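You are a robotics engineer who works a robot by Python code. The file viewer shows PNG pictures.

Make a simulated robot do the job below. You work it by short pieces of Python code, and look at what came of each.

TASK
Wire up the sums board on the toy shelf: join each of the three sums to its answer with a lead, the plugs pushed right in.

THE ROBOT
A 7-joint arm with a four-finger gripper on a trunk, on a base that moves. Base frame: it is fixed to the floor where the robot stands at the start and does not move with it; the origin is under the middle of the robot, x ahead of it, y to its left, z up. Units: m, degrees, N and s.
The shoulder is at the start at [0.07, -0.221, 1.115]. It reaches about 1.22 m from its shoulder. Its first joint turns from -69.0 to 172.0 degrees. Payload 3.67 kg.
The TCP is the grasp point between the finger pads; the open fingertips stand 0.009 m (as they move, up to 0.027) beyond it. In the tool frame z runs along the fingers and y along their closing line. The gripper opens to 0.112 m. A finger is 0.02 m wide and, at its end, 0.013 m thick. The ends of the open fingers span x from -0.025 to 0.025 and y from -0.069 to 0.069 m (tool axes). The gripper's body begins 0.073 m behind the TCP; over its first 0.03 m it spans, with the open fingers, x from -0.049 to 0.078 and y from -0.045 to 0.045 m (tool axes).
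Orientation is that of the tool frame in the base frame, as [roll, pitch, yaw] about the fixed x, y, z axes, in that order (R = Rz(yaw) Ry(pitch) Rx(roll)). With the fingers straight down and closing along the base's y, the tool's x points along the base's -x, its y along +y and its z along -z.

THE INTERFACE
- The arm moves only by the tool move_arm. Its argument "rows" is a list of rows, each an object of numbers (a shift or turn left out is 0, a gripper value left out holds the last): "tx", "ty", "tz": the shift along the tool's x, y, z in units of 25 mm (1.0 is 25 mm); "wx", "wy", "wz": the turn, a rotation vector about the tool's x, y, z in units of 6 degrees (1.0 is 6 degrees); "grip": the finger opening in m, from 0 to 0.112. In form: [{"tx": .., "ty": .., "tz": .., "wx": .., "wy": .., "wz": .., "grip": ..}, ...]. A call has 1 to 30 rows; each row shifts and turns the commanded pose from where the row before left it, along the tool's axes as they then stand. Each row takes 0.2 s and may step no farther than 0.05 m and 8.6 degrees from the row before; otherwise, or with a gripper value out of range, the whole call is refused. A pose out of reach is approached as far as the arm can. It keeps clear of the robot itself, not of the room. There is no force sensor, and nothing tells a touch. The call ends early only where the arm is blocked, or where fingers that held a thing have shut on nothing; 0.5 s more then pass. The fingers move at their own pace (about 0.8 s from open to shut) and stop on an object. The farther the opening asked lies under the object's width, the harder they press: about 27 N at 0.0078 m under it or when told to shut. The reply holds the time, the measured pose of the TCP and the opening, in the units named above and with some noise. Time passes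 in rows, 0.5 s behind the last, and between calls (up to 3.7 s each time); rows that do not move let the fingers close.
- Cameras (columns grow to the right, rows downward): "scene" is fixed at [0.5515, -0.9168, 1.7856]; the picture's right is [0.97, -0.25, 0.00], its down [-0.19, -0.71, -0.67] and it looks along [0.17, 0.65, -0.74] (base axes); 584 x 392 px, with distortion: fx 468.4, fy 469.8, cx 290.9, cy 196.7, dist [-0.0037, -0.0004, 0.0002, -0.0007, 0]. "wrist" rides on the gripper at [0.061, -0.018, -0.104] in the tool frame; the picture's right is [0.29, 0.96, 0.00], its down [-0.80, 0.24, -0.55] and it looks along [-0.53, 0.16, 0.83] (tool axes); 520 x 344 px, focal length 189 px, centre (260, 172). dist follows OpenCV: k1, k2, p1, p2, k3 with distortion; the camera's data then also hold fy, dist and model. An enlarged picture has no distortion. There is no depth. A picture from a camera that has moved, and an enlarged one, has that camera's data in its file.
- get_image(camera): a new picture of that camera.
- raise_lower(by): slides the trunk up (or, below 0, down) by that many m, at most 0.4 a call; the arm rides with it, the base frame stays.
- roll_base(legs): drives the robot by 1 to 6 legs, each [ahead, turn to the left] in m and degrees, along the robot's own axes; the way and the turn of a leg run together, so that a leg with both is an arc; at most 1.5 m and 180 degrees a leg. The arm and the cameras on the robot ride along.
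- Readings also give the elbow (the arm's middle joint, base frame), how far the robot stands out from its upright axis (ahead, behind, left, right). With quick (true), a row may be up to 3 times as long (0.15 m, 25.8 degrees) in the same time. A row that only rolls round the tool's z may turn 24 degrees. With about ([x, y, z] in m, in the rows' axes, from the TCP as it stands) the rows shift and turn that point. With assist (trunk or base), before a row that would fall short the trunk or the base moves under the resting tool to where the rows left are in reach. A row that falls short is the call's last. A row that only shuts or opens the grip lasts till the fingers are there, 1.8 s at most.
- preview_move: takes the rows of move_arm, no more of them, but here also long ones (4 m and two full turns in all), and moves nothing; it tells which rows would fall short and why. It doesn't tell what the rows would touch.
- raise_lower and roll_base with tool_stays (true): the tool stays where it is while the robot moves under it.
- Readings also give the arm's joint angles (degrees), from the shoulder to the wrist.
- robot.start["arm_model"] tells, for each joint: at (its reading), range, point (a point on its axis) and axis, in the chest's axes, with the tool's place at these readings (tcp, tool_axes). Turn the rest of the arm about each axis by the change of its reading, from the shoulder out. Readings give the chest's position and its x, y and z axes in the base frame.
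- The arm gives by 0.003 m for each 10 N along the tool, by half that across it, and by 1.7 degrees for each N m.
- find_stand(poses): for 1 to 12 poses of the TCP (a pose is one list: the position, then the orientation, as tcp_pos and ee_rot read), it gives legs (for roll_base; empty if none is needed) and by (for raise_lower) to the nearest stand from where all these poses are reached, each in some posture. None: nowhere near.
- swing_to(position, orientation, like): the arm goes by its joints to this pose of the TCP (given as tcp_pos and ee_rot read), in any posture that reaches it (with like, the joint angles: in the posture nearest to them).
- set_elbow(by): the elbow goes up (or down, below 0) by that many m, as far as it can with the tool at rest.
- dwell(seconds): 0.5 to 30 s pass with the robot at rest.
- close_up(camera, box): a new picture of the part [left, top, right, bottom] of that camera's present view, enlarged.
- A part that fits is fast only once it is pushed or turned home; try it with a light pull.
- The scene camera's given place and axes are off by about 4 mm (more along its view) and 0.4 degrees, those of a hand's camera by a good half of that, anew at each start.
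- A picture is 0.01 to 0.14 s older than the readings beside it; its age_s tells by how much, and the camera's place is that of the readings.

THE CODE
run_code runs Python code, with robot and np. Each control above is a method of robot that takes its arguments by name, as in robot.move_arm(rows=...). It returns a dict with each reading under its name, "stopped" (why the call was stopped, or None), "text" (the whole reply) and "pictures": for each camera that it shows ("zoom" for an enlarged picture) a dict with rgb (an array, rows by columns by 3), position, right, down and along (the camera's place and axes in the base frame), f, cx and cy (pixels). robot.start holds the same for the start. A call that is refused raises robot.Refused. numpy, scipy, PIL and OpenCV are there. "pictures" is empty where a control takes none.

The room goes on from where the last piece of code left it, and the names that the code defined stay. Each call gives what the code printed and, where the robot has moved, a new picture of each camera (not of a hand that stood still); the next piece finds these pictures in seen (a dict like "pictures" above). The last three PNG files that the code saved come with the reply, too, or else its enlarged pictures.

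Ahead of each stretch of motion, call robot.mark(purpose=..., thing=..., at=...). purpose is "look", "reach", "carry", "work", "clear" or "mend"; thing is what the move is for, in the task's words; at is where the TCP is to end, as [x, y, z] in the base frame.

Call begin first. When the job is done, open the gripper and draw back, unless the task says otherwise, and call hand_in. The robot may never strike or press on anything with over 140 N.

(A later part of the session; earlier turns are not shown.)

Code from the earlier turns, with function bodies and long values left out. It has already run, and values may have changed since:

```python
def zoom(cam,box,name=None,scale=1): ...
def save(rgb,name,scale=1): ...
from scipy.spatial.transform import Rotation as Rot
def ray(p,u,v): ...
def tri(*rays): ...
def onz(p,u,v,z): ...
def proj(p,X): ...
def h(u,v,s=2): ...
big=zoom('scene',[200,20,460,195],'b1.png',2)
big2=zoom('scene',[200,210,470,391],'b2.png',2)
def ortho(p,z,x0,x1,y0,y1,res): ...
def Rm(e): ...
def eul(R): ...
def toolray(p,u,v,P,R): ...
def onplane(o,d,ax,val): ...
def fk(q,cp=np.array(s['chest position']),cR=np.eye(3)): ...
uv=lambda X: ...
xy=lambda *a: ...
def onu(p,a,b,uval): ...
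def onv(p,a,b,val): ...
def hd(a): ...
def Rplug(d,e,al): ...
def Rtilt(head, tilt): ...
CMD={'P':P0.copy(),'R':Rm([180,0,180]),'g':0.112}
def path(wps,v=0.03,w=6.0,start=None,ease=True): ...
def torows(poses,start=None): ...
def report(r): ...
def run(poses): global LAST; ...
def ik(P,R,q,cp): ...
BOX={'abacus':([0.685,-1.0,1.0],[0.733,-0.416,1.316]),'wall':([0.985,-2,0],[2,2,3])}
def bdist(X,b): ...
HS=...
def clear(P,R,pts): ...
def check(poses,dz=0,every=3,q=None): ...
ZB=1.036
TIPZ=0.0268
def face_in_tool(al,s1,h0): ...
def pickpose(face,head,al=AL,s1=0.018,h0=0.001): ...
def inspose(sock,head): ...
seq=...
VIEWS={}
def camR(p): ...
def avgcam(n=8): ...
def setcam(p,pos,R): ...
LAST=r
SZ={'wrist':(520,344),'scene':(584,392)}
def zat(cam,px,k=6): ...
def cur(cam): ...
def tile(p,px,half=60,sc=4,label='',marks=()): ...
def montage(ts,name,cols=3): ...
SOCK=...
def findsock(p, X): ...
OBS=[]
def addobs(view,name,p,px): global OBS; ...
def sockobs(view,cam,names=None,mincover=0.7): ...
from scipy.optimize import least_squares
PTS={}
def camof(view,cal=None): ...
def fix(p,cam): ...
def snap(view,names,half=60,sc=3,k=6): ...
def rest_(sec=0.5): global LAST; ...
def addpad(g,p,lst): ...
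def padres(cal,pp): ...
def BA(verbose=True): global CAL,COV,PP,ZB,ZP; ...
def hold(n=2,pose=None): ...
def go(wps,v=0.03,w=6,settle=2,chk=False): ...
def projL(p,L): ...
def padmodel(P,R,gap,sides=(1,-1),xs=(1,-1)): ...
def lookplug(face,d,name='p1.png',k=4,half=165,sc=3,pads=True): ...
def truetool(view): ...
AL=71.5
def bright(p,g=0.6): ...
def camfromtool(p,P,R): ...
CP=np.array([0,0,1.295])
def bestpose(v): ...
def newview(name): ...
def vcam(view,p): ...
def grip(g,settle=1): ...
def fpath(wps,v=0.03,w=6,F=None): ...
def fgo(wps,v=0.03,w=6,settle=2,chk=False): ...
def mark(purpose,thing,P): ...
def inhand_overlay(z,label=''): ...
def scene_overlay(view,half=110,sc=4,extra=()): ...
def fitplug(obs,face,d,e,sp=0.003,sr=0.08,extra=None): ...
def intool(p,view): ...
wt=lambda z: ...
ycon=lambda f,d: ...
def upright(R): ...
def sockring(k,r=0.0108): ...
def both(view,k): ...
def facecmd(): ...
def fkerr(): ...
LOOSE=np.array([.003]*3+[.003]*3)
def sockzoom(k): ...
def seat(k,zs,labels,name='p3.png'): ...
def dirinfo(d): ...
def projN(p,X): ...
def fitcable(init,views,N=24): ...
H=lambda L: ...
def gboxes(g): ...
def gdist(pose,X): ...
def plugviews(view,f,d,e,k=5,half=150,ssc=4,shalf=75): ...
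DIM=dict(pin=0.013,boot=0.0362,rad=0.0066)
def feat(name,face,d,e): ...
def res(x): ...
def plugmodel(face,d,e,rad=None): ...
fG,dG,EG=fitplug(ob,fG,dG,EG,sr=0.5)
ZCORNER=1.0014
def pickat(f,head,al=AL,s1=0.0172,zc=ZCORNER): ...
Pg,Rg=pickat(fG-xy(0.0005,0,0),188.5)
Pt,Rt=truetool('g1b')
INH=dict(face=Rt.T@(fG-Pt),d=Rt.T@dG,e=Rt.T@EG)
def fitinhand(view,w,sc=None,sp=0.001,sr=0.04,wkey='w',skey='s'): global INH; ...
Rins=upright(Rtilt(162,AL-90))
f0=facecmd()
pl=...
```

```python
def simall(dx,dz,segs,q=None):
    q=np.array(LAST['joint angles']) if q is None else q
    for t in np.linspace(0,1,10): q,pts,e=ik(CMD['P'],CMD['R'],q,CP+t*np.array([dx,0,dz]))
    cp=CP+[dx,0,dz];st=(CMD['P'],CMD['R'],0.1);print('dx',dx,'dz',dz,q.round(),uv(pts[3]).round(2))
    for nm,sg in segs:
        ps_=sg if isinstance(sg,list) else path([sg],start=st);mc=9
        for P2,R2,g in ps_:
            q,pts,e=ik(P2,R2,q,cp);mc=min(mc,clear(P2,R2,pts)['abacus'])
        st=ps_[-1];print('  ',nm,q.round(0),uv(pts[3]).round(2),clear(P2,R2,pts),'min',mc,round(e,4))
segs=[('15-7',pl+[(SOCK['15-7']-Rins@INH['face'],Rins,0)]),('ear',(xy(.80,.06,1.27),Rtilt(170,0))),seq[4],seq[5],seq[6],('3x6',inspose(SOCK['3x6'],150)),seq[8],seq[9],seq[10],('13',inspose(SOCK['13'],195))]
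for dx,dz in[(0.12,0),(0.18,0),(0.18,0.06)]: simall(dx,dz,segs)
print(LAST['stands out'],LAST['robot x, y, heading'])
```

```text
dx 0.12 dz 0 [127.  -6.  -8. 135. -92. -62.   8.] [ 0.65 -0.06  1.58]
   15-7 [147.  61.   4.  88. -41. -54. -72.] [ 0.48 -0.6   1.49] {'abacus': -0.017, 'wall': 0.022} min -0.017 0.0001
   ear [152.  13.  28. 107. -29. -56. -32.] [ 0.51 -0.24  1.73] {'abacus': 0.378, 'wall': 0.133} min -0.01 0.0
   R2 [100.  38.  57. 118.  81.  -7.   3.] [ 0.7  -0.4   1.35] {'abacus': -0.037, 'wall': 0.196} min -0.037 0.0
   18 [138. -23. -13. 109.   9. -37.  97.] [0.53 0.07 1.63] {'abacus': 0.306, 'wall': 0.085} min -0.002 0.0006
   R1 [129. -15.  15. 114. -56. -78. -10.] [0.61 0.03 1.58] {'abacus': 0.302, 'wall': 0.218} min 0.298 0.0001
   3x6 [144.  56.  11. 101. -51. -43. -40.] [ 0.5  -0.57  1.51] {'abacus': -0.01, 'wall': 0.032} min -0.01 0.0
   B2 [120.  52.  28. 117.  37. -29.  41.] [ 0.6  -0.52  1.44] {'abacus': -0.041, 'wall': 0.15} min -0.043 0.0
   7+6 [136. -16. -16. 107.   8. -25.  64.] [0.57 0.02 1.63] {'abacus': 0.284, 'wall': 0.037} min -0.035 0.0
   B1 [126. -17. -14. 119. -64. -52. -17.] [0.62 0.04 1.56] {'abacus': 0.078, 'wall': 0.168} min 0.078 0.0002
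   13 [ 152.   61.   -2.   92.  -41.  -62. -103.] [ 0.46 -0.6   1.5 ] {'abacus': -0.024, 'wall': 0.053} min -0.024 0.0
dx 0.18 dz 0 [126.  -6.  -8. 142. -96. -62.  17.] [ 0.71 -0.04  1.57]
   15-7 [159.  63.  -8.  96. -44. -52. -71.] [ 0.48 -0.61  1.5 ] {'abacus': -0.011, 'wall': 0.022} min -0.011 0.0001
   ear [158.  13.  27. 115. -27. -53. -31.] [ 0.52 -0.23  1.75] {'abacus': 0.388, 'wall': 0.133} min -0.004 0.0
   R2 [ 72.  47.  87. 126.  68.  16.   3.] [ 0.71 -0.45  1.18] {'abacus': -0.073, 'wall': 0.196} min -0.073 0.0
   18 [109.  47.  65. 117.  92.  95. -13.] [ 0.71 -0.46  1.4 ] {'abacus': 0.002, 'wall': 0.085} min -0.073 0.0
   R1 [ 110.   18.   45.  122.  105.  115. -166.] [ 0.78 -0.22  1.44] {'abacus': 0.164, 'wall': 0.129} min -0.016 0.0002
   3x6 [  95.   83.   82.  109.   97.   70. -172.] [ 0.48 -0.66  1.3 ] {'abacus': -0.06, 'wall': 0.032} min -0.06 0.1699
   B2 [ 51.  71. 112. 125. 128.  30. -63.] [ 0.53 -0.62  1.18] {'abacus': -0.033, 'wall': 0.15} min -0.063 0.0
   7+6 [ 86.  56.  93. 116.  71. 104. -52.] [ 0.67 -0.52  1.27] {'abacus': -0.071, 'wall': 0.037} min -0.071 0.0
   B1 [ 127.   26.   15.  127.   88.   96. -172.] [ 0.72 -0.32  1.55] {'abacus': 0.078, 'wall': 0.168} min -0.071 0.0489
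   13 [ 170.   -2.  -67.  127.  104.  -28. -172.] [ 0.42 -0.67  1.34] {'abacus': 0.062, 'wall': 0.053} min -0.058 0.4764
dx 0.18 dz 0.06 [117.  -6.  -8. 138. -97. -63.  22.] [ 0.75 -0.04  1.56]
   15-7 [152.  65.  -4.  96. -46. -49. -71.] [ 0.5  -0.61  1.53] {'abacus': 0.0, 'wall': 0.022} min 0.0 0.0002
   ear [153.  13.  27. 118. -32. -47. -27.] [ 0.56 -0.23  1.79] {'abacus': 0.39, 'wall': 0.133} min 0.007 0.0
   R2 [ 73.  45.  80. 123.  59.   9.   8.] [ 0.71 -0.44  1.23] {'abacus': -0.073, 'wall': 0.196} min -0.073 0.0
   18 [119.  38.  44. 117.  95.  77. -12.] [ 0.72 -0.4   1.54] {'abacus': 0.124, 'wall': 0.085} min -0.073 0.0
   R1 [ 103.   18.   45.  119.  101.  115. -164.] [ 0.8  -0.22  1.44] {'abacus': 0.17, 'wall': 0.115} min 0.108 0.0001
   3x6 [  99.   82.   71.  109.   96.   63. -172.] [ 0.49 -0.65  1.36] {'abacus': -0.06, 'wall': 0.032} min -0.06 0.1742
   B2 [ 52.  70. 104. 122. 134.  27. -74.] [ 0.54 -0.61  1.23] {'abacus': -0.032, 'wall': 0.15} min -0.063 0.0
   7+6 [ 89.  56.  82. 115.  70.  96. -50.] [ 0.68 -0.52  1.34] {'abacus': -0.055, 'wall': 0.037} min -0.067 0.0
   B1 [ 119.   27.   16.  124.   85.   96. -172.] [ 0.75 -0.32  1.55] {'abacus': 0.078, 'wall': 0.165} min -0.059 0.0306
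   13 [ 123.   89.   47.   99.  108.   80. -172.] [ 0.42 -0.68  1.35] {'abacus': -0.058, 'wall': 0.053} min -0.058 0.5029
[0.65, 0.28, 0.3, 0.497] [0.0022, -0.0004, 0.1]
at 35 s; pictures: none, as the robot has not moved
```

```python
def elbowtop(P,R,q,cp):
    q,pts,e=ik(P,R,q,cp)
    for it in range(80):
        p,Rr,pts,axs=fk(q,cp);J=np.vstack([np.cross(axs,p-pts).T,axs.T]);n=np.linalg.svd(J)[2][-1]
        g=(fk(q+0.1*n,cp)[2][3,2]-pts[3,2])/0.1
        if abs(g)<2e-4: break
        q,pts,e=ik(P,R,q+np.sign(g)*2*n,cp)
    return q,pts
def clear(P,R,pts):
    C=[P+R@np.array(c) for c,_ in HS];rad=[r for _,r in HS]
    ax=(pts[4]-pts[5])/np.linalg.norm(pts[4]-pts[5])
    for t in np.linspace(0,1,20): C.append(pts[5]+ax*0.48*t);rad.append(0.042+0.02*t)
    C.append(pts[3]);rad.append(0.08)
    C=np.array(C);rad=np.array(rad)
    return {k:round(float((bdist(C,b)-rad).min()),3) for k,b in BOX.items()}
qq=np.array([133,20,-10,80,-20,-40,-50.])
for dx,dz in[(0,0),(0,0.09),(0.1,0),(0.1,0.09)]:
    for k,hh in[('15-7',162),('15-7',130),('13',200),('13',215)]:
        P,R=inspose(SOCK[k],hh);q,pts=elbowtop(P,R,qq,CP+[dx,0,dz]);print(dx,dz,k,hh,q.round(),uv(pts[3]).round(2),clear(P,R,pts))
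# forearm radius from the picture
_,_,pts,_=fk(np.array(LAST['joint angles']),CP);ps_=fix(cur('scene'),'scene');print(proj(ps_,pts[4]),proj(ps_,pts[5]))
ax=(pts[4]-pts[5])/np.linalg.norm(pts[4]-pts[5])
for a in[(208,165),(244,160),(188,80),(232,72),(180,40),(227,35)]:
    o,d_=ray(ps_,*a);n=np.cross(d_,ax);print(a,abs((pts[5]-o)@n)/np.linalg.norm(n),(tri((o,d_),(pts[5],ax))[0]-pts[5])@ax)
print('post top',onv(fix(big2,'scene'),*h(259,62),-0.421),onv(fix(big2,'scene'),*h(352,57),-0.421),'rod',onv(fix(big2,'scene'),*h(311,168),-0.435),'bead',[uv(onz(fix(big2,'scene'),*h(*a),1.27)) for a in[(284,610),(407,610)]])
print(LAST['trunk travel left (down, up)'])
```

```text
0 0 15-7 162 [ 127.   30.  -16.   69.   18.  -55. -106.] [ 0.53 -0.4   1.54] {'abacus': 0.027, 'wall': 0.022}
0 0 15-7 130 [133.  28. -19.  80.  20. -40. -78.] [ 0.51 -0.39  1.58] {'abacus': 0.012, 'wall': 0.038}
0 0 13 200 [ 129.   29.  -18.   73.   11.  -64. -140.] [ 0.52 -0.4   1.55] {'abacus': 0.021, 'wall': 0.043}
0 0 13 215 [ 127.   29.  -16.   70.    7.  -68. -150.] [ 0.53 -0.4   1.54] {'abacus': 0.029, 'wall': 0.017}
0 0.09 15-7 162 [ 120.   32.  -12.   68.   18.  -51. -108.] [ 0.55 -0.41  1.57] {'abacus': 0.04, 'wall': 0.022}
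0 0.09 15-7 130 [125.  31. -15.  79.  22. -34. -81.] [ 0.53 -0.41  1.61] {'abacus': 0.024, 'wall': 0.038}
0 0.09 13 200 [ 122.   32.  -14.   72.   11.  -59. -141.] [ 0.54 -0.41  1.59] {'abacus': 0.034, 'wall': 0.043}
0 0.09 13 215 [ 120.   31.  -13.   68.    8.  -63. -152.] [ 0.55 -0.4   1.57] {'abacus': 0.044, 'wall': 0.017}
0.1 0 15-7 162 [ 137.   30.  -24.   86.   20.  -48. -113.] [ 0.58 -0.4   1.6 ] {'abacus': 0.052, 'wall': 0.022}
0.1 0 15-7 130 [142.  29. -25.  95.  24. -33. -86.] [ 0.55 -0.39  1.63] {'abacus': 0.03, 'wall': 0.038}
0.1 0 13 200 [ 138.   29.  -26.   89.   12.  -56. -146.] [ 0.57 -0.39  1.61] {'abacus': 0.044, 'wall': 0.043}
0.1 0 13 215 [ 137.   29.  -23.   86.    7.  -60. -155.] [ 0.58 -0.39  1.6 ] {'abacus': 0.055, 'wall': 0.017}
0.1 0.09 15-7 162 [ 130.   33.  -20.   84.   21.  -43. -116.] [ 0.61 -0.42  1.63] {'abacus': 0.066, 'wall': 0.022}
0.1 0.09 15-7 130 [134.  32. -21.  94.  28. -28. -92.] [ 0.59 -0.41  1.66] {'abacus': 0.04, 'wall': 0.038}
0.1 0.09 13 200 [ 131.   33.  -21.   87.   12.  -51. -146.] [ 0.6  -0.42  1.64] {'abacus': 0.056, 'wall': 0.043}
0.1 0.09 13 215 [ 129.   33.  -20.   85.    7.  -54. -156.] [ 0.61 -0.41  1.63] {'abacus': 0.07, 'wall': 0.017}
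[185.5025  23.2918] [231.1999 182.4066]
(208, 165) 0.03367295988362193 0.057153957250406895
(244, 160) 0.03618048745103823 0.04608118679775821
(188, 80) 0.02227838621674483 0.2347742030018501
(232, 72) 0.05322006592272711 0.23074149355394646
(180, 40) 0.015718939452670475 0.30318623220466867
(227, 35) 0.059197986602582735 0.29476530626837494
post top [ 0.6961 -0.421   1.3133] [ 0.7242 -0.421   1.3136] rod [ 0.7104 -0.435   1.2773] bead [array([ 0.6978, -0.574 ,  1.27  ]), array([ 0.7305, -0.576 ,  1.27  ])]
[-0.743, 0.097]
at 35 s; pictures: none, as the robot has not moved
```

```python
BOX={'post':([0.694,-0.437,1.0],[0.726,-0.419,1.315]),'abacus':([0.69,-0.80,1.0],[0.732,-0.43,1.298]),'wall':([0.982,-2,0],[2,2,3])}
def clear(P,R,pts):
    C=[P+R@np.array(c) for c,_ in HS];rad=[r for _,r in HS]
    for t in np.linspace(0,1,20): C.append(pts[5]*(1-t)+pts[3]*t);rad.append(0.042+0.012*t)
    C.append(pts[3]);rad.append(0.08)
    C=np.array(C);rad=np.array(rad)
    return {k:round(float((bdist(C,b)-rad).min()),3) for k,b in BOX.items()}
pl=fpath([(f0+xy(0.002,0.005,0.02),Rtilt(188,AL-6)),(xy(0.73,-0.345,1.07),Rtilt(184,30)),(xy(0.845,-0.385,1.085),Rtilt(172,-5))],v=0.025)
check(pl,every=2)
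mark('carry','green lead, plug to the sum 15 - 7',SOCK['15-7']-Rins@INH['face'])
run(pl+hold(1,pl[-1]));newview('g1d');fkerr()
pl2=fpath([(SOCK['15-7']+xy(-0.012,0.009,0.04),Rins),(SOCK['15-7']+[0,0,0.0135+0.005],Rins)],v=0.022);check(pl2,every=2)
q,pts=elbowtop(CMD['P'],CMD['R'],np.array(LAST['joint angles']),CP);print('top',q.round(),uv(pts[3]));check(pl2,every=2,q=q)
```

```text
0 [ 0.667 -0.348  1.046] [129.  -3.  -6. 121. -85. -62.  -9.] el [ 0.52 -0.1   1.59] {'post': 0.041, 'abacus': 0.051, 'wall': 0.279} 
2 [ 0.676 -0.343  1.076] [137.   3.  -4. 121. -82. -57. -18.] el [ 0.49 -0.17  1.65] {'post': 0.044, 'abacus': 0.054, 'wall': 0.266} 
4 [ 0.694 -0.336  1.095] [142.  10.  -2. 119. -77. -55. -28.] el [ 0.46 -0.23  1.68] {'post': 0.048, 'abacus': 0.059, 'wall': 0.244} 
6 [ 0.718 -0.334  1.109] [145.  18.  -0. 115. -71. -53. -38.] el [ 0.44 -0.3   1.68] {'post': 0.05, 'abacus': 0.061, 'wall': 0.218} 
8 [ 0.743 -0.342  1.118] [147.  26.   1. 110. -64. -54. -46.] el [ 0.43 -0.38  1.67] {'post': 0.044, 'abacus': 0.051, 'wall': 0.192} 
10 [ 0.774 -0.358  1.124] [147.  34.   4. 104. -58. -55. -54.] el [ 0.42 -0.44  1.64] {'post': 0.04, 'abacus': 0.039, 'wall': 0.158} 
12 [ 0.811 -0.381  1.126] [145.  42.   7.  96. -51. -57. -61.] el [ 0.42 -0.5   1.6 ] {'post': 0.037, 'abacus': 0.047, 'wall': 0.12} 
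14 [ 0.842 -0.403  1.125] [142.  47.  11.  89. -46. -59. -66.] el [ 0.42 -0.53  1.56] {'post': 0.035, 'abacus': 0.047, 'wall': 0.091} 
stopped: None | uvz [ 0.8432 -0.4021  1.1265] err mm [1.1 0.6 1.2] rot err [-0.01  0.   -0.1 ] gap 0.014
   q [142.5, 46.8, 10.9, 89.2, -46.0, -59.1, -66.5] elbow [ 0.4206 -0.5273  1.5582] chest [-0.0003, -0.0005, 1.2942]
   fk-cmd mm [0.1 0.5 2.4] [ 0.08  0.04 -0.15]
0 [ 0.852 -0.412  1.125] [141.  48.  12.  87. -45. -59. -68.] el [ 0.42 -0.53  1.55] {'post': 0.037, 'abacus': 0.049, 'wall': 0.082} 
2 [ 0.885 -0.444  1.118] [137.  51.  15.  79. -40. -61. -71.] el [ 0.43 -0.55  1.52] {'post': 0.055, 'abacus': 0.043, 'wall': 0.054} 
4 [ 0.909 -0.468  1.106] [132.  53.  19.  73. -35. -61. -73.] el [ 0.44 -0.56  1.48] {'post': 0.075, 'abacus': 0.027, 'wall': 0.033} 
6 [ 0.924 -0.48   1.083] [128.  53.  21.  69. -34. -61. -76.] el [ 0.45 -0.56  1.46] {'post': 0.075, 'abacus': 0.011, 'wall': 0.019} 
top [ 140.   20.  -18.   89.    2.  -48. -100.] [ 0.473  -0.3328  1.6452]
0 [ 0.852 -0.412  1.125] [ 140.   22.  -18.   87.    3.  -49. -100.] el [ 0.48 -0.34  1.64] {'post': 0.055, 'abacus': 0.065, 'wall': 0.082} 
2 [ 0.885 -0.444  1.118] [ 137.   27.  -16.   79.    6.  -53. -100.] el [ 0.49 -0.39  1.6 ] {'post': 0.059, 'abacus': 0.066, 'wall': 0.054} 
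4 [ 0.909 -0.468  1.106] [ 133.   32.  -13.   73.    9.  -56. -100.] el [ 0.5  -0.42  1.57] {'post': 0.063, 'abacus': 0.056, 'wall': 0.033} 
6 [ 0.924 -0.48   1.083] [ 130.   33.  -12.   69.    9.  -56. -100.] el [ 0.51 -0.43  1.54] {'post': 0.055, 'abacus': 0.041, 'wall': 0.019}
at 39 s; pictures: scene, wrist
```

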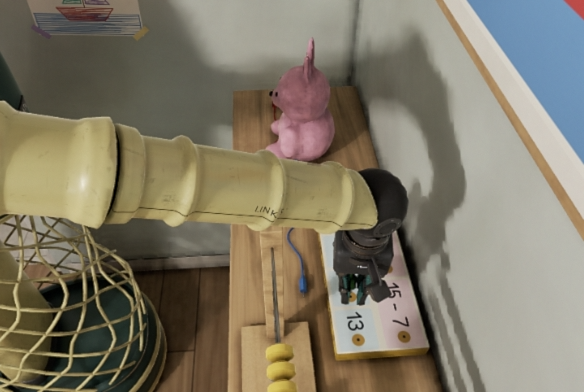

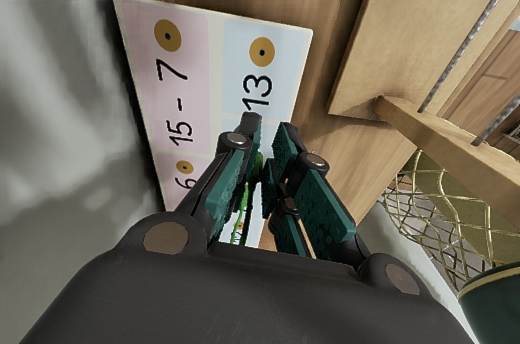

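```python
def flat(r_): o,d=r_;d=d*[1,1,0];return o*[1,1,0],d/np.linalg.norm(d)
pw1=vcam('w1',VIEWS['w1']['z']['plush'])
for a,b in[((672,288),(800,332)),((704,5),(1035,413))]:
    print('wall corner',uv(tri(flat(ray(fix(big,'scene'),*h(*a))),flat(ray(pw1,*h(*b))))[0]))
print('shelf back',uv(onz(fix(big2,'scene'),*h(1045,770),1.0)),uv(onz(fix(big,'scene'),*h(699,297),1.0)),'board',uv(onz(fix(big2,'scene'),*h(990,592),ZB)),uv(onz(fix(big2,'scene'),*h(593,618),ZB)))
r=robot.set_elbow(by=0.08);LAST=r;report(r)
pl2=fpath([(SOCK['15-7']+xy(-0.012,0.009,0.04),Rins),(SOCK['15-7']+[0,0,0.0135+0.005],Rins)],v=0.022);check(pl2,every=2)
```

```text
wall corner [0.9789 0.4286 0.    ]
wall corner [0.9803 0.4375 0.    ]
shelf back [ 0.9826 -0.5345  1.    ] [0.976  0.3313 1.    ] board [ 0.9703 -0.4752  1.0292] [ 0.8128 -0.4761  1.0292]
stopped: None | uvz [ 0.8441 -0.4008  1.1277] err mm [2.  1.9 2.4] rot err [-0.02  0.1  -0.2 ] gap 0.014
   q [142.5, 27.6, -10.4, 89.2, -13.0, -48.8, -88.7] elbow [ 0.4561 -0.3929  1.6366] chest [0.0001, 0.0002, 1.2949]
0 [ 0.852 -0.412  1.125] [142.  29. -10.  87. -12. -50. -89.] el [ 0.46 -0.4   1.63] {'post': 0.052, 'abacus': 0.062, 'wall': 0.082} 
2 [ 0.885 -0.444  1.118] [138.  34.  -7.  79.  -9. -53. -90.] el [ 0.47 -0.44  1.59] {'post': 0.058, 'abacus': 0.062, 'wall': 0.054} 
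4 [ 0.909 -0.468  1.106] [135.  39.  -4.  73.  -6. -55. -91.] el [ 0.48 -0.47  1.55] {'post': 0.067, 'abacus': 0.049, 'wall': 0.033} 
6 [ 0.924 -0.48   1.083] [131.  40.  -3.  69.  -5. -56. -92.] el [ 0.49 -0.47  1.53] {'post': 0.061, 'abacus': 0.034, 'wall': 0.019}
at 41 s; pictures: scene, wrist
```

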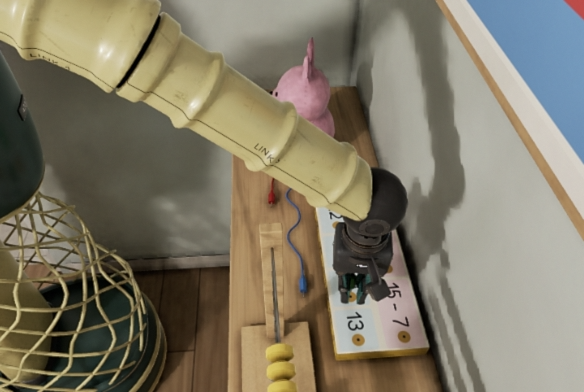

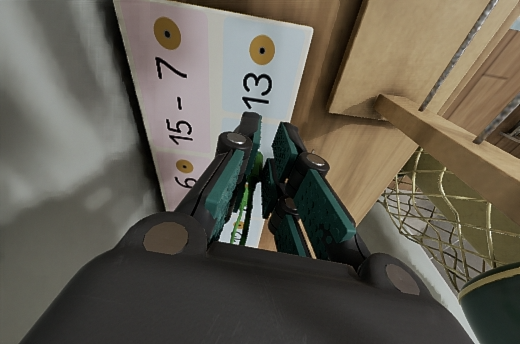

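```python
run(pl2+hold(2,pl2[-1]));fkerr();newview('g1e');VIEWS['g1e']['sg']=np.array([.001]*3+[.0015]*3)
def sockobs(view,cam,names=None,mincover=0.7):
    p0=fix(cur(cam),cam)
    for k in names or SOCK:
        X=SOCK[k]
        if (X-p0['position'])@p0['along']<0.03: continue
        px=proj(p0,X)
        if not(5<px[0]<SZ[cam][0]-5 and 5<px[1]<SZ[cam][1]-5): continue
        dep=(X-p0['position'])@p0['along']
        p=fix(zat(cam,px,6 if dep>0.14 else (4 if dep>0.09 else 2.5)),cam);f=findsock(p,X)
        if f is None: continue
        ok=f[2]>=mincover and 0.0104<f[1]<0.0114
        print(view,k,f[0].round(1),'r %.4f cover %.2f'%f[1:],'used' if ok else '')
        if ok: addobs(view,k,p,f[0])
sockobs('g1e','wrist',mincover=0.4);BA(False)
def both(view,k):
    z=zat('wrist',(258,160),5);VIEWS[view]['z']['w']=z;Pt,Rt=truetool(view);pf=bright(vcam(view,z))
    f=Pt+Rt@INH['face'];d=Rt@INH['d'];e=Rt@INH['e'];off=f+DIM['pin']*d-SOCK[k];print('tip-socket mm',(uv(off)*1000).round(2),'dir',uv(d))
    L=plugmodel(f,d,e)+sockring(k,0.011)
    z=zat('scene',proj(fix(cur('scene'),'scene'),f));VIEWS[view]['z']['s']=z;ps=bright(fix(z,'scene'),0.75)
    for nm,p in(('wrist',pf),('scene',ps)): print(nm,{n:proj(p,feat(n,f,d,e)).round(1).tolist() for n in('tip','f0','f1','f2','f4','boot')})
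    montage([tile(pf,(260,180),150,2,'',projL(pf,L)),tile(pf,(260,180),150,2),tile(ps,(292,195),75,4,'',projL(ps,L)),tile(ps,(292,195),75,4)],'p1.png',2)
    return off
off=both('g1e','15-7')
```

```text
stopped: None | uvz [ 0.9233 -0.4772  1.0841] err mm [-0.2  2.4  1.4] rot err [ 0.14 -0.35 -0.04] gap 0.014
   q [131.0, 40.0, -2.2, 69.4, -5.2, -55.9, -91.8] elbow [ 0.4891 -0.476   1.5298] chest [-0.0002, -0.0007, 1.2949]
   fk-cmd mm [-0.3  1.4  1.3] [ 0.06 -0.33 -0.03]
g1e 12 [230.4 171.2] r 0.0115 cover 0.31 
g1e 13 [244.3 183.3] r 0.0110 cover 1.00 used
g1e 7+6 [254.3 174.4] r 0.0110 cover 1.00 used
g1e 3x6 [251.7 177.2] r 0.0109 cover 0.47 used
g1e 15-7 [247.7 185.8] r 0.0111 cover 0.50 used
cal [  1.    2.5  -5.3   0.2  -0.9 -10.3  -0.7  -2.4   0.5  -0.2  -1.1   1. ] pad [24.7  5.3  8.7 26.9 46.   0.8] 
sd [2.  2.6 1.6 2.4 2.  1.8 0.2 0.3 0.4 0.9 1.1 1.1 0.4 0.9] ZB 1.0292 ZP 1.0069 cost 42.5
big res []
w9 [ 0.2  0.5  0.4 -0.   0.3 -0.3]
wa [ 0.2  0.4  2.8 -0.1  0.4 -0.2]
wb [ 0.6 -0.1 -0.3  0.  -0.   0.1]
wc [-0.4  0.9  0.2 -0.3  0.1 -1.4]
tip-socket mm [-0.29  0.8   5.46] dir [ 0.0026  0.0055 -1.    ]
wrist {'tip': [256.1, 94.6], 'f0': [244.9, 120.5], 'f1': [274.4, 129.1], 'f2': [288.0, 148.9], 'f4': [252.5, 175.1], 'boot': [225.0, 324.0]}
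scene {'tip': [284.2, 214.8], 'f0': [299.5, 215.7], 'f1': [280.9, 210.7], 'f2': [269.5, 195.6], 'f4': [286.5, 171.0], 'boot': [317.5, 132.9]}
at 43 s; pictures: scene, wrist, p1.png
```

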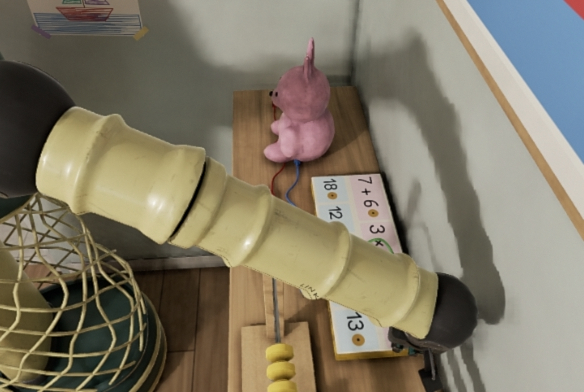

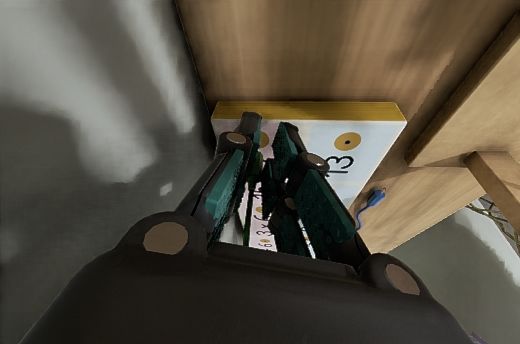

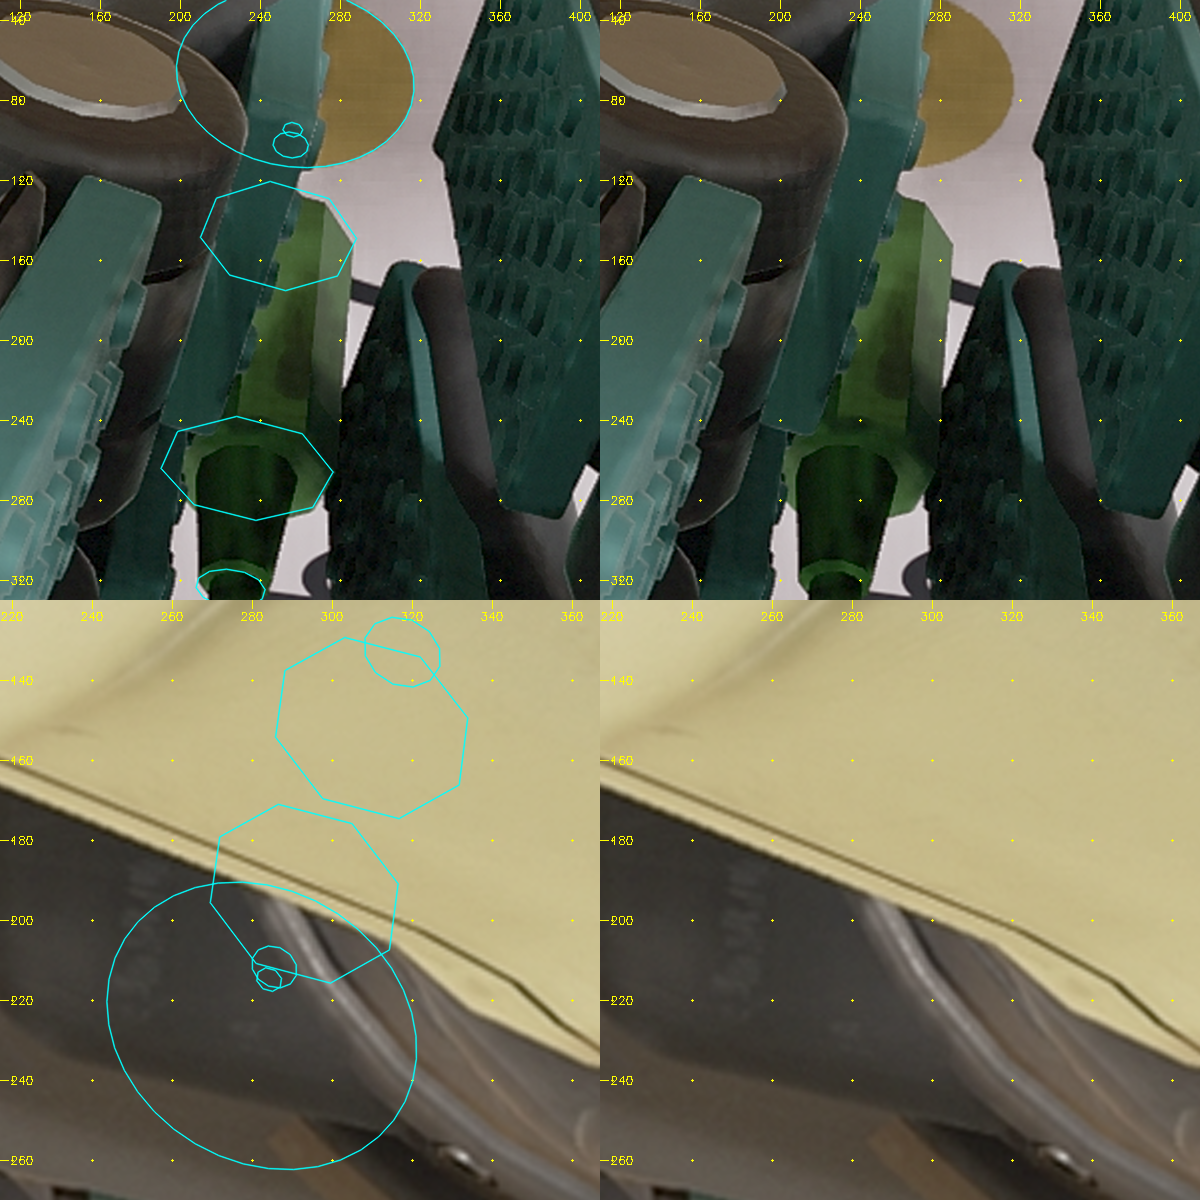

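```python
def detail(view,names=('f1','f2','boot'),ref=None,name='p2.png'):
    z=zat('wrist',(256,170),6);VIEWS[view]['z']['d']=z;ts=[]
    for zz_ in [z]+([ref] if ref is not None else []):
        pf=bright(wt(zz_),0.5);L=projL(pf,plugmodel(INH['face'],INH['d'],INH['e']))
        fs={n:proj(pf,feat(n,INH['face'],INH['d'],INH['e'])) for n in names};print({n:v.round(1).tolist() for n,v in fs.items()})
        c=np.mean([v for n,v in fs.items() if n!='boot'],0)
        ts+=[tile(pf,c,35,7,'',[[v] for v in fs.values()]),tile(pf,fs['boot'],35,7,'',[L[2]])]
    montage(ts,name,2)
detail('g1e',ref=VIEWS['g1c']['z']['w'])
```

```text
{'f1': [288.9, 61.8], 'f2': [305.0, 85.4], 'boot': [230.4, 293.1]}
{'f1': [294.4, 104.1], 'f2': [308.0, 123.9], 'boot': [245.0, 299.0]}
at 43 s; pictures: p2.png
```

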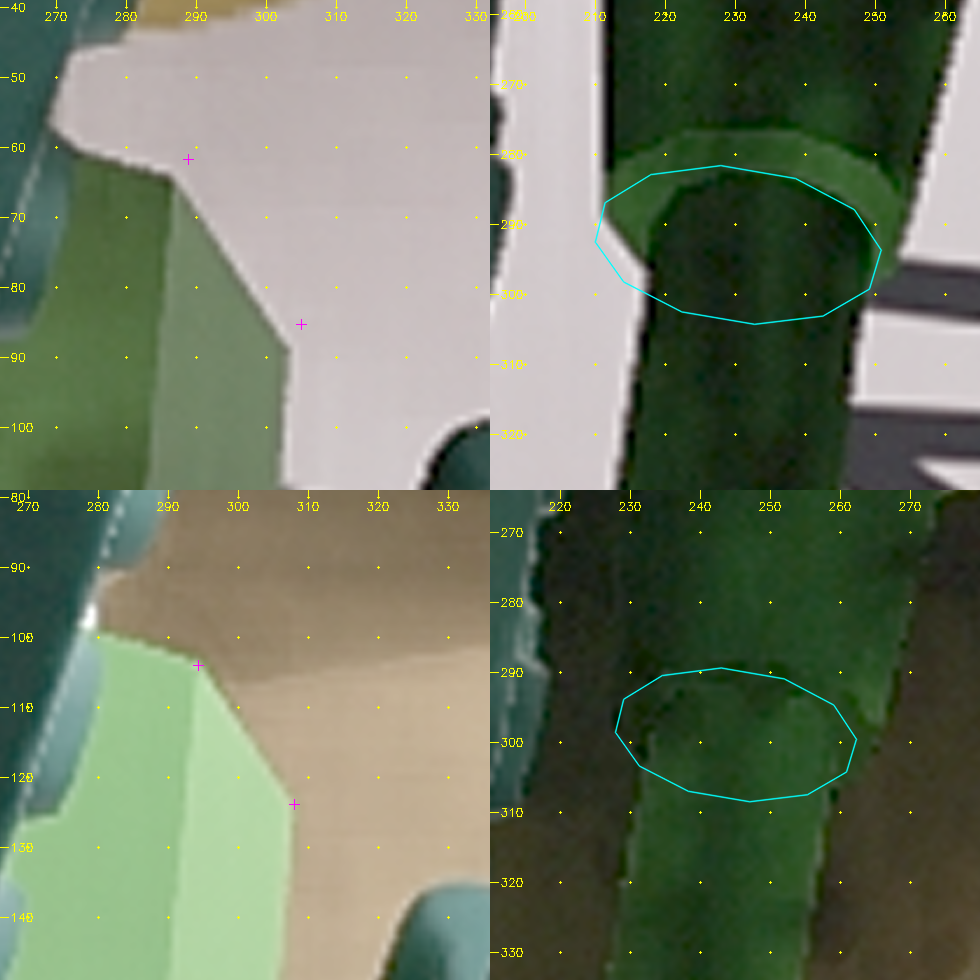

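```python
fitinhand('g1e',dict(f1=(286.7,64.3),f2=(303.5,88.7),boot=(232.8,288.6)),sp=0.0003,sr=0.06,wkey='d')
def align(view,k,height,v=0.003,settle=2):
    Pt,Rt=truetool(view);tip=INH['face']+DIM['pin']*INH['d']
    off=Pt+Rt@tip-SOCK[k];print('tip-socket mm',(uv(off)*1000).round(2),'dir',uv(Rt@INH['d']))
    Rn=upright(Rt)@Rt.T@CMD['R'];tgt=CMD['P']+CMD['R']@tip-off+[0,0,height]
    pl=fpath([(tgt,Rn)],v=v,w=2,F=tip);run(pl+hold(settle,pl[-1]));fkerr()
def look(view,k,sg=None,names=None):
    newview(view);VIEWS[view]['sg']=np.array([.001]*3+[.0015]*3) if sg is None else sg
    sockobs(view,'wrist',names,mincover=0.4);localize(view);return both(view,k)
def localize(view):
    ob=[o for o in OBS if o[0]==view];pos,R=camof(view);sg=VIEWS[view]['sg']
    def res(x):
        R2=R@Rot.from_rotvec(x[3:]).as_matrix();r=[]
        for _,k,m in ob: c=R2.T@(PTS[k]-pos-x[:3]);r+=list((c[:2]/c[2]-m)/0.0008)
        return np.r_[r,x/sg]
    so=least_squares(res,np.zeros(6),x_scale=0.001,loss='soft_l1');VIEWS[view]['dv']=so.x;print('   loc',(so.x*1000).round(1),'res',so.fun[:-6].round(1))
align('g1e','15-7',0.0018)
off=look('g1f','15-7')
```

```text
res [ 0.2  0.1 -0.1 -0.1  0.   0.3] sd [0.0002 0.0001 0.0003 0.0176 0.0135 0.0345]
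{'face': array([-0.0153, -0.0003,  0.0421]), 'd': array([ 0.2686, -0.0091,  0.9632]), 'e': array([ 0.8947, -0.3625, -0.261 ])}
tip-socket mm [0.22 2.43 5.44] dir [ 0.0202  0.0543 -0.9983]
stopped: None | uvz [ 0.9262 -0.4799  1.0814] err mm [ 1.9 -0.6  0.8] rot err [-0.11 -0.17  0.01] gap 0.014
   q [130.4, 37.9, -3.5, 69.0, -6.3, -56.0, -90.4] elbow [ 0.4925 -0.4595  1.5297] chest [-0.0, -0.0007, 1.2949]
   fk-cmd mm [0.8 0.4 1.8] [-0.02 -0.15 -0.08]
g1f 12 [253.4 176. ] r 0.0107 cover 0.36 
g1f 13 [247.4 184.7] r 0.0110 cover 1.00 used
g1f 3x6 [252.1 175.8] r 0.0110 cover 0.83 used
g1f 15-7 [246.6 181.9] r 0.0116 cover 0.44 
   loc [-0.4 -0.8 -0.4  0.2  0.1 -0.1] res [ 0.  -0.1 -0.   0. ]
tip-socket mm [ 0.38 -1.32  1.83] dir [-0.0029 -0.0025 -1.    ]
wrist {'tip': [253.8, 101.0], 'f0': [243.3, 123.0], 'f1': [272.7, 131.3], 'f2': [286.6, 151.6], 'f4': [251.6, 179.8], 'boot': [227.1, 320.7]}
scene {'tip': [282.8, 215.1], 'f0': [298.5, 215.7], 'f1': [280.1, 211.1], 'f2': [268.5, 196.2], 'f4': [284.9, 171.7], 'boot': [316.4, 133.5]}
at 44 s; pictures: scene, wrist, p1.png
```

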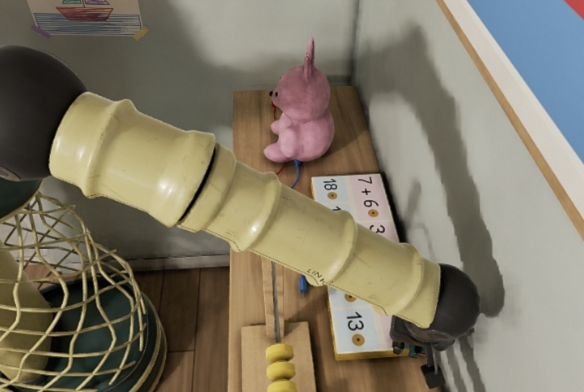

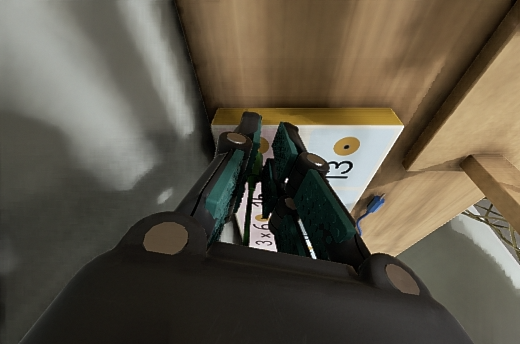

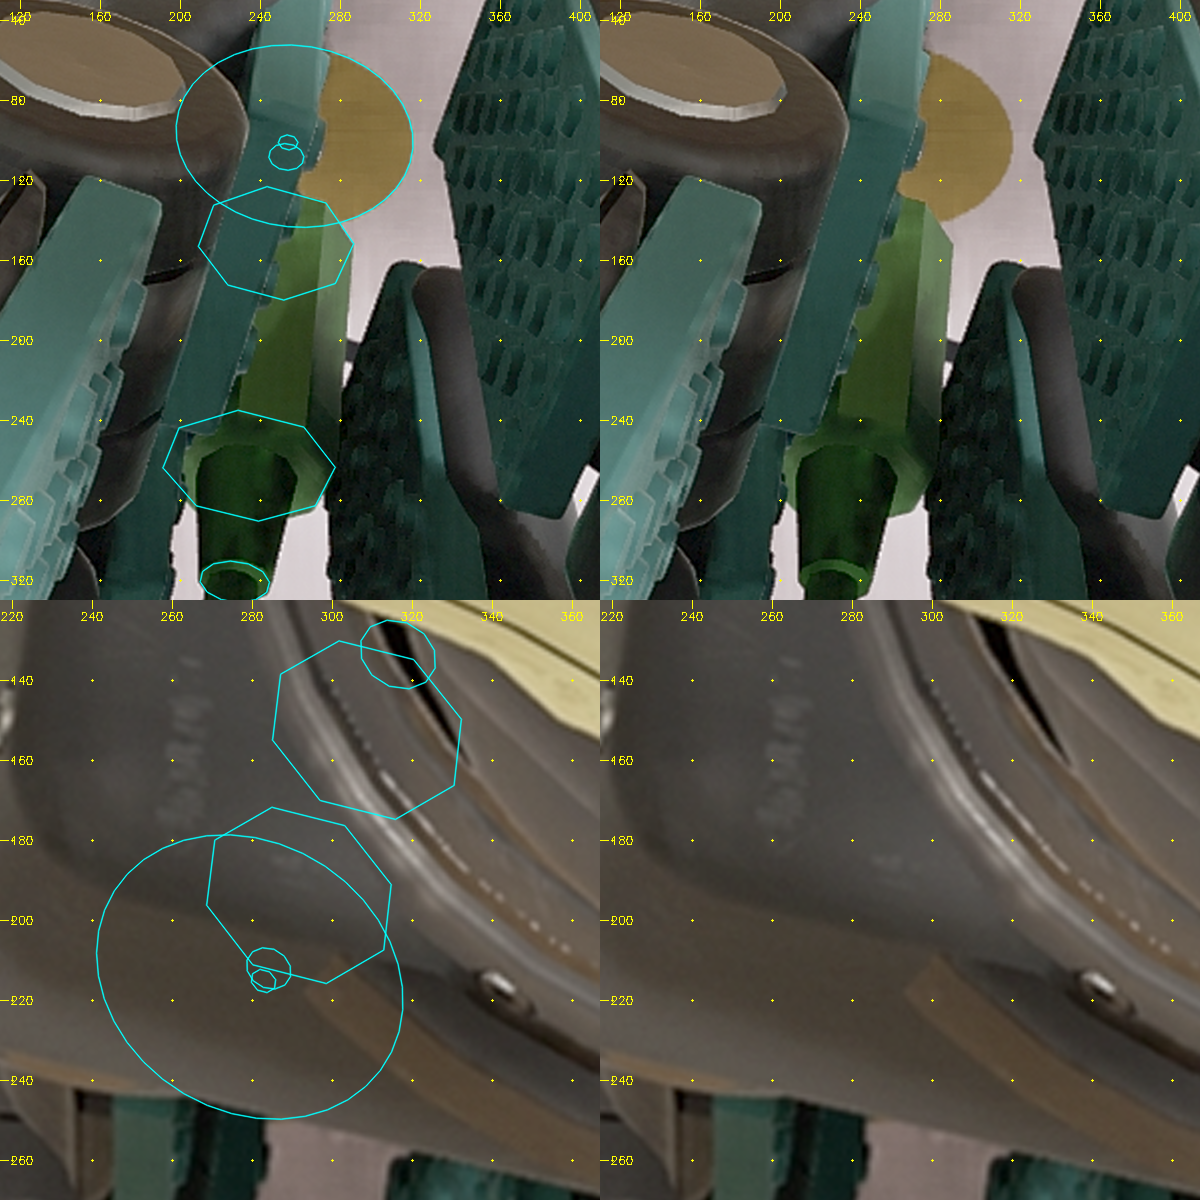

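```python
mark('work','green lead, plug into the sum 15 - 7',SOCK['15-7']-CMD['R']@INH['face'])
fgo([(facecmd()-off+[0,0,0.0008],None)],v=0.003);fkerr()
off=look('g1g','15-7')
```

```text
stopped: None | uvz [ 0.9247 -0.479   1.0793] err mm [ 0.7 -1.1 -0.3] rot err [-0.11 -0.17  0.01] gap 0.014
   q [130.4, 37.9, -3.5, 69.3, -6.3, -55.7, -90.3] elbow [ 0.4925 -0.4595  1.5297] chest [0.0, -0.0008, 1.2956]
   fk-cmd mm [0.2 0.4 0.8] [-0.02 -0.17 -0.01]
g1g 12 [255.  173.1] r 0.0104 cover 0.36 
g1g 13 [248.1 179.9] r 0.0110 cover 1.00 used
g1g 3x6 [253.2 175.1] r 0.0110 cover 0.86 used
g1g 15-7 [248.7 180. ] r 0.0113 cover 0.44 used
   loc [-0.2 -0.3 -0.6 -0.2 -0.3  0.2] res [-0.2 -0.1 -0.3  0.4  0.4 -0.2]
tip-socket mm [-0.08  0.48  0.12] dir [-0.0025 -0.0022 -1.    ]
wrist {'tip': [253.8, 101.0], 'f0': [243.3, 123.0], 'f1': [272.7, 131.3], 'f2': [286.6, 151.6], 'f4': [251.6, 179.8], 'boot': [227.1, 320.7]}
scene {'tip': [281.7, 218.2], 'f0': [297.4, 218.8], 'f1': [278.9, 214.1], 'f2': [267.3, 199.1], 'f4': [283.8, 174.4], 'boot': [315.3, 135.8]}
at 44 s; pictures: scene, wrist, p1.png
```

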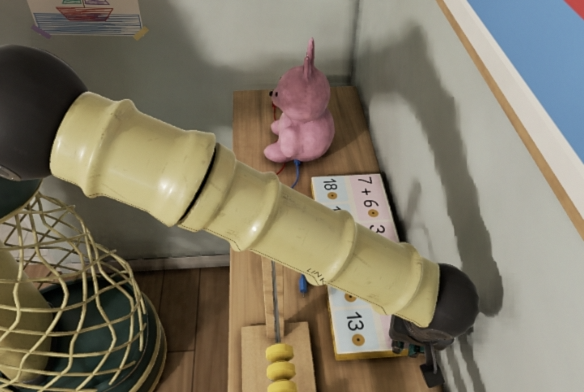

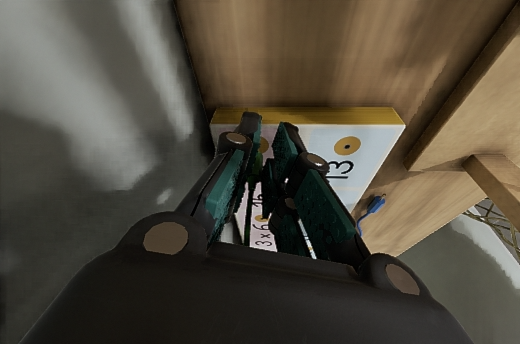

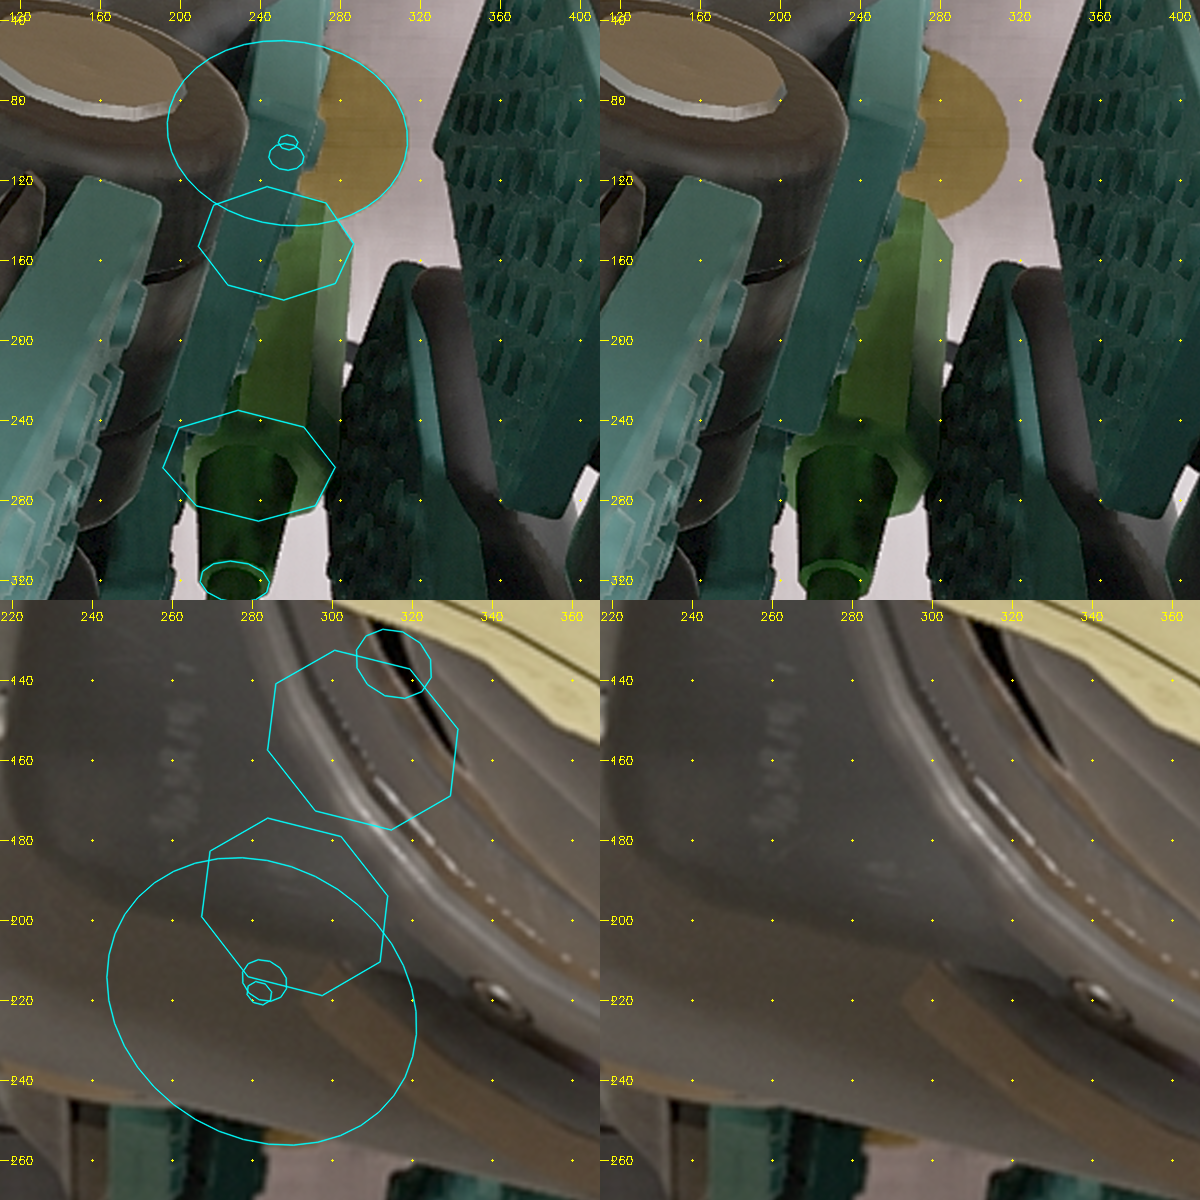

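```python
f0=facecmd()
fgo([(f0+xy(0,-0.0003,-0.001),None),(f0+xy(0,-0.0003,-0.0055),None)],v=0.0025);fkerr()
off=look('g1h','15-7',LOOSE*[1,1,1,.5,.5,.5])
```

```text
stopped: None | uvz [ 0.9244 -0.4781  1.0778] err mm [0.4 0.2 3.7] rot err [ 0.17 -0.27 -0.08] gap 0.014
   q [130.2, 38.0, -3.5, 69.5, -6.3, -55.2, -90.4] elbow [ 0.497  -0.4615  1.5297] chest [-0.0001, -0.0008, 1.2956]
   fk-cmd mm [-0.4  0.2  1.9] [ 0.1  -0.15 -0.  ]
g1h 12 [256.8 174.5] r 0.0102 cover 0.33 
g1h 13 [248.9 178.7] r 0.0110 cover 1.00 used
g1h 3x6 [254.7 175. ] r 0.0110 cover 0.78 used
g1h 15-7 [246.6 177.3] r 0.0119 cover 0.44 
   loc [-0.2 -0.4  0.7 -0.3  0.1 -0.3] res [-0.1 -0.1  0.2  0.2]
tip-socket mm [-0.28 -0.01 -3.5 ] dir [ 0.0004 -0.0025 -1.    ]
wrist {'tip': [253.8, 101.0], 'f0': [243.3, 123.0], 'f1': [272.7, 131.3], 'f2': [286.6, 151.6], 'f4': [251.6, 179.8], 'boot': [227.1, 320.7]}
scene {'tip': [281.9, 216.2], 'f0': [297.2, 216.9], 'f1': [278.9, 212.3], 'f2': [267.5, 197.5], 'f4': [283.8, 173.1], 'boot': [314.4, 135.4]}
at 46 s; pictures: scene, wrist, p1.png
```

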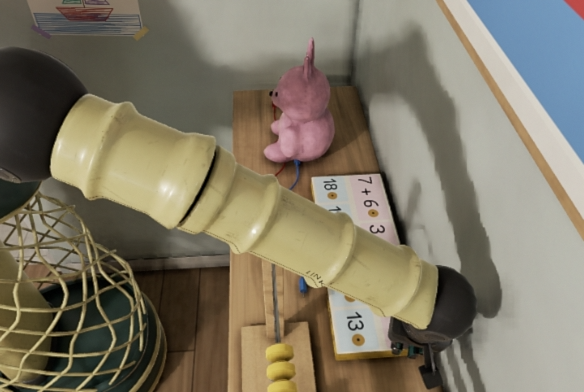

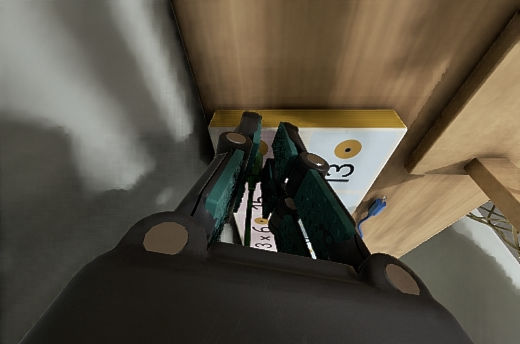

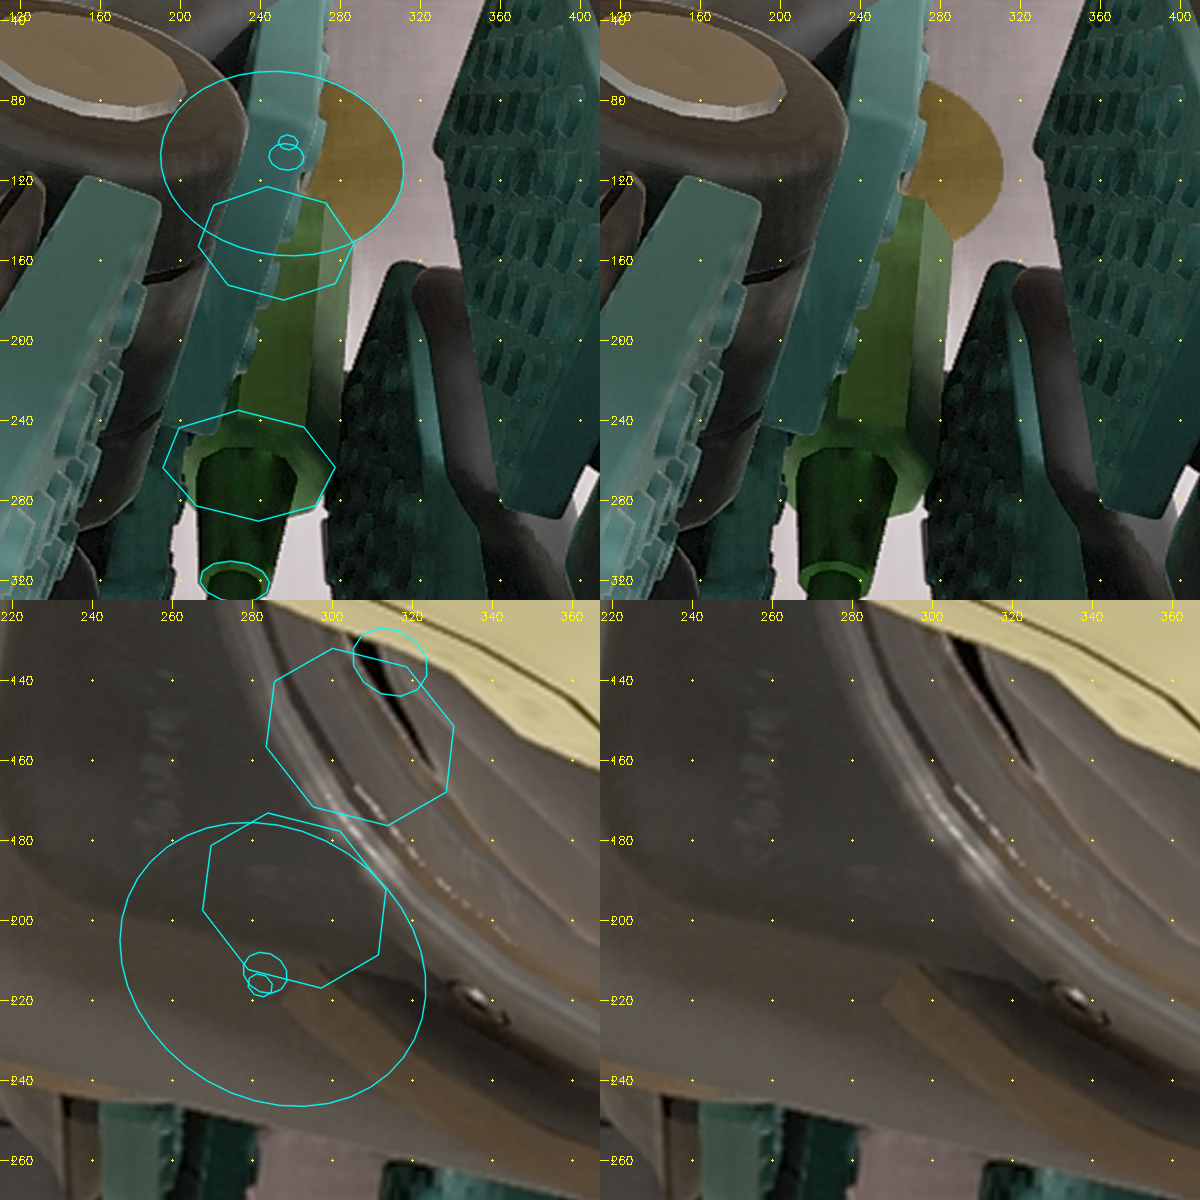

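```python
CON=LOOSE*[1,1,1,.5,.5,.5]
fgo([(facecmd()+xy(0.0001,0,-0.0128),None)],v=0.003);fkerr()
off=look('g1i','15-7',CON)
```

```text
stopped: None | uvz [ 0.9247 -0.4796  1.0665] err mm [ 0.6 -1.3  5.2] rot err [ 0.04 -0.77 -0.18] gap 0.014
   q [129.3, 38.5, -2.9, 69.3, -6.1, -54.6, -90.8] elbow [ 0.497  -0.4667  1.5262] chest [-0.0003, -0.0007, 1.296]
   fk-cmd mm [ 0.3 -0.   4.3] [ 0.16 -0.64  0.02]
g1i 13 [250.8 182.8] r 0.0111 cover 1.00 used
g1i 3x6 [253.8 177.7] r 0.0111 cover 0.86 used
g1i 15-7 [250.8 181.1] r 0.0114 cover 0.33 
   loc [-0.4 -0.2  2.4 -0.4  0.1 -0.3] res [-0.1 -0.1  0.1  0.2]
tip-socket mm [  0.08   0.44 -13.2 ] dir [ 0.0034  0.0052 -1.    ]
wrist {'tip': [253.8, 101.0], 'f0': [243.3, 123.0], 'f1': [272.7, 131.3], 'f2': [286.6, 151.6], 'f4': [251.6, 179.8], 'boot': [227.1, 320.7]}
scene {'tip': [282.9, 214.9], 'f0': [297.9, 216.2], 'f1': [279.8, 211.6], 'f2': [268.5, 196.8], 'f4': [284.8, 172.5], 'boot': [314.7, 136.6]}
at 47 s; pictures: scene, wrist, p1.png
```

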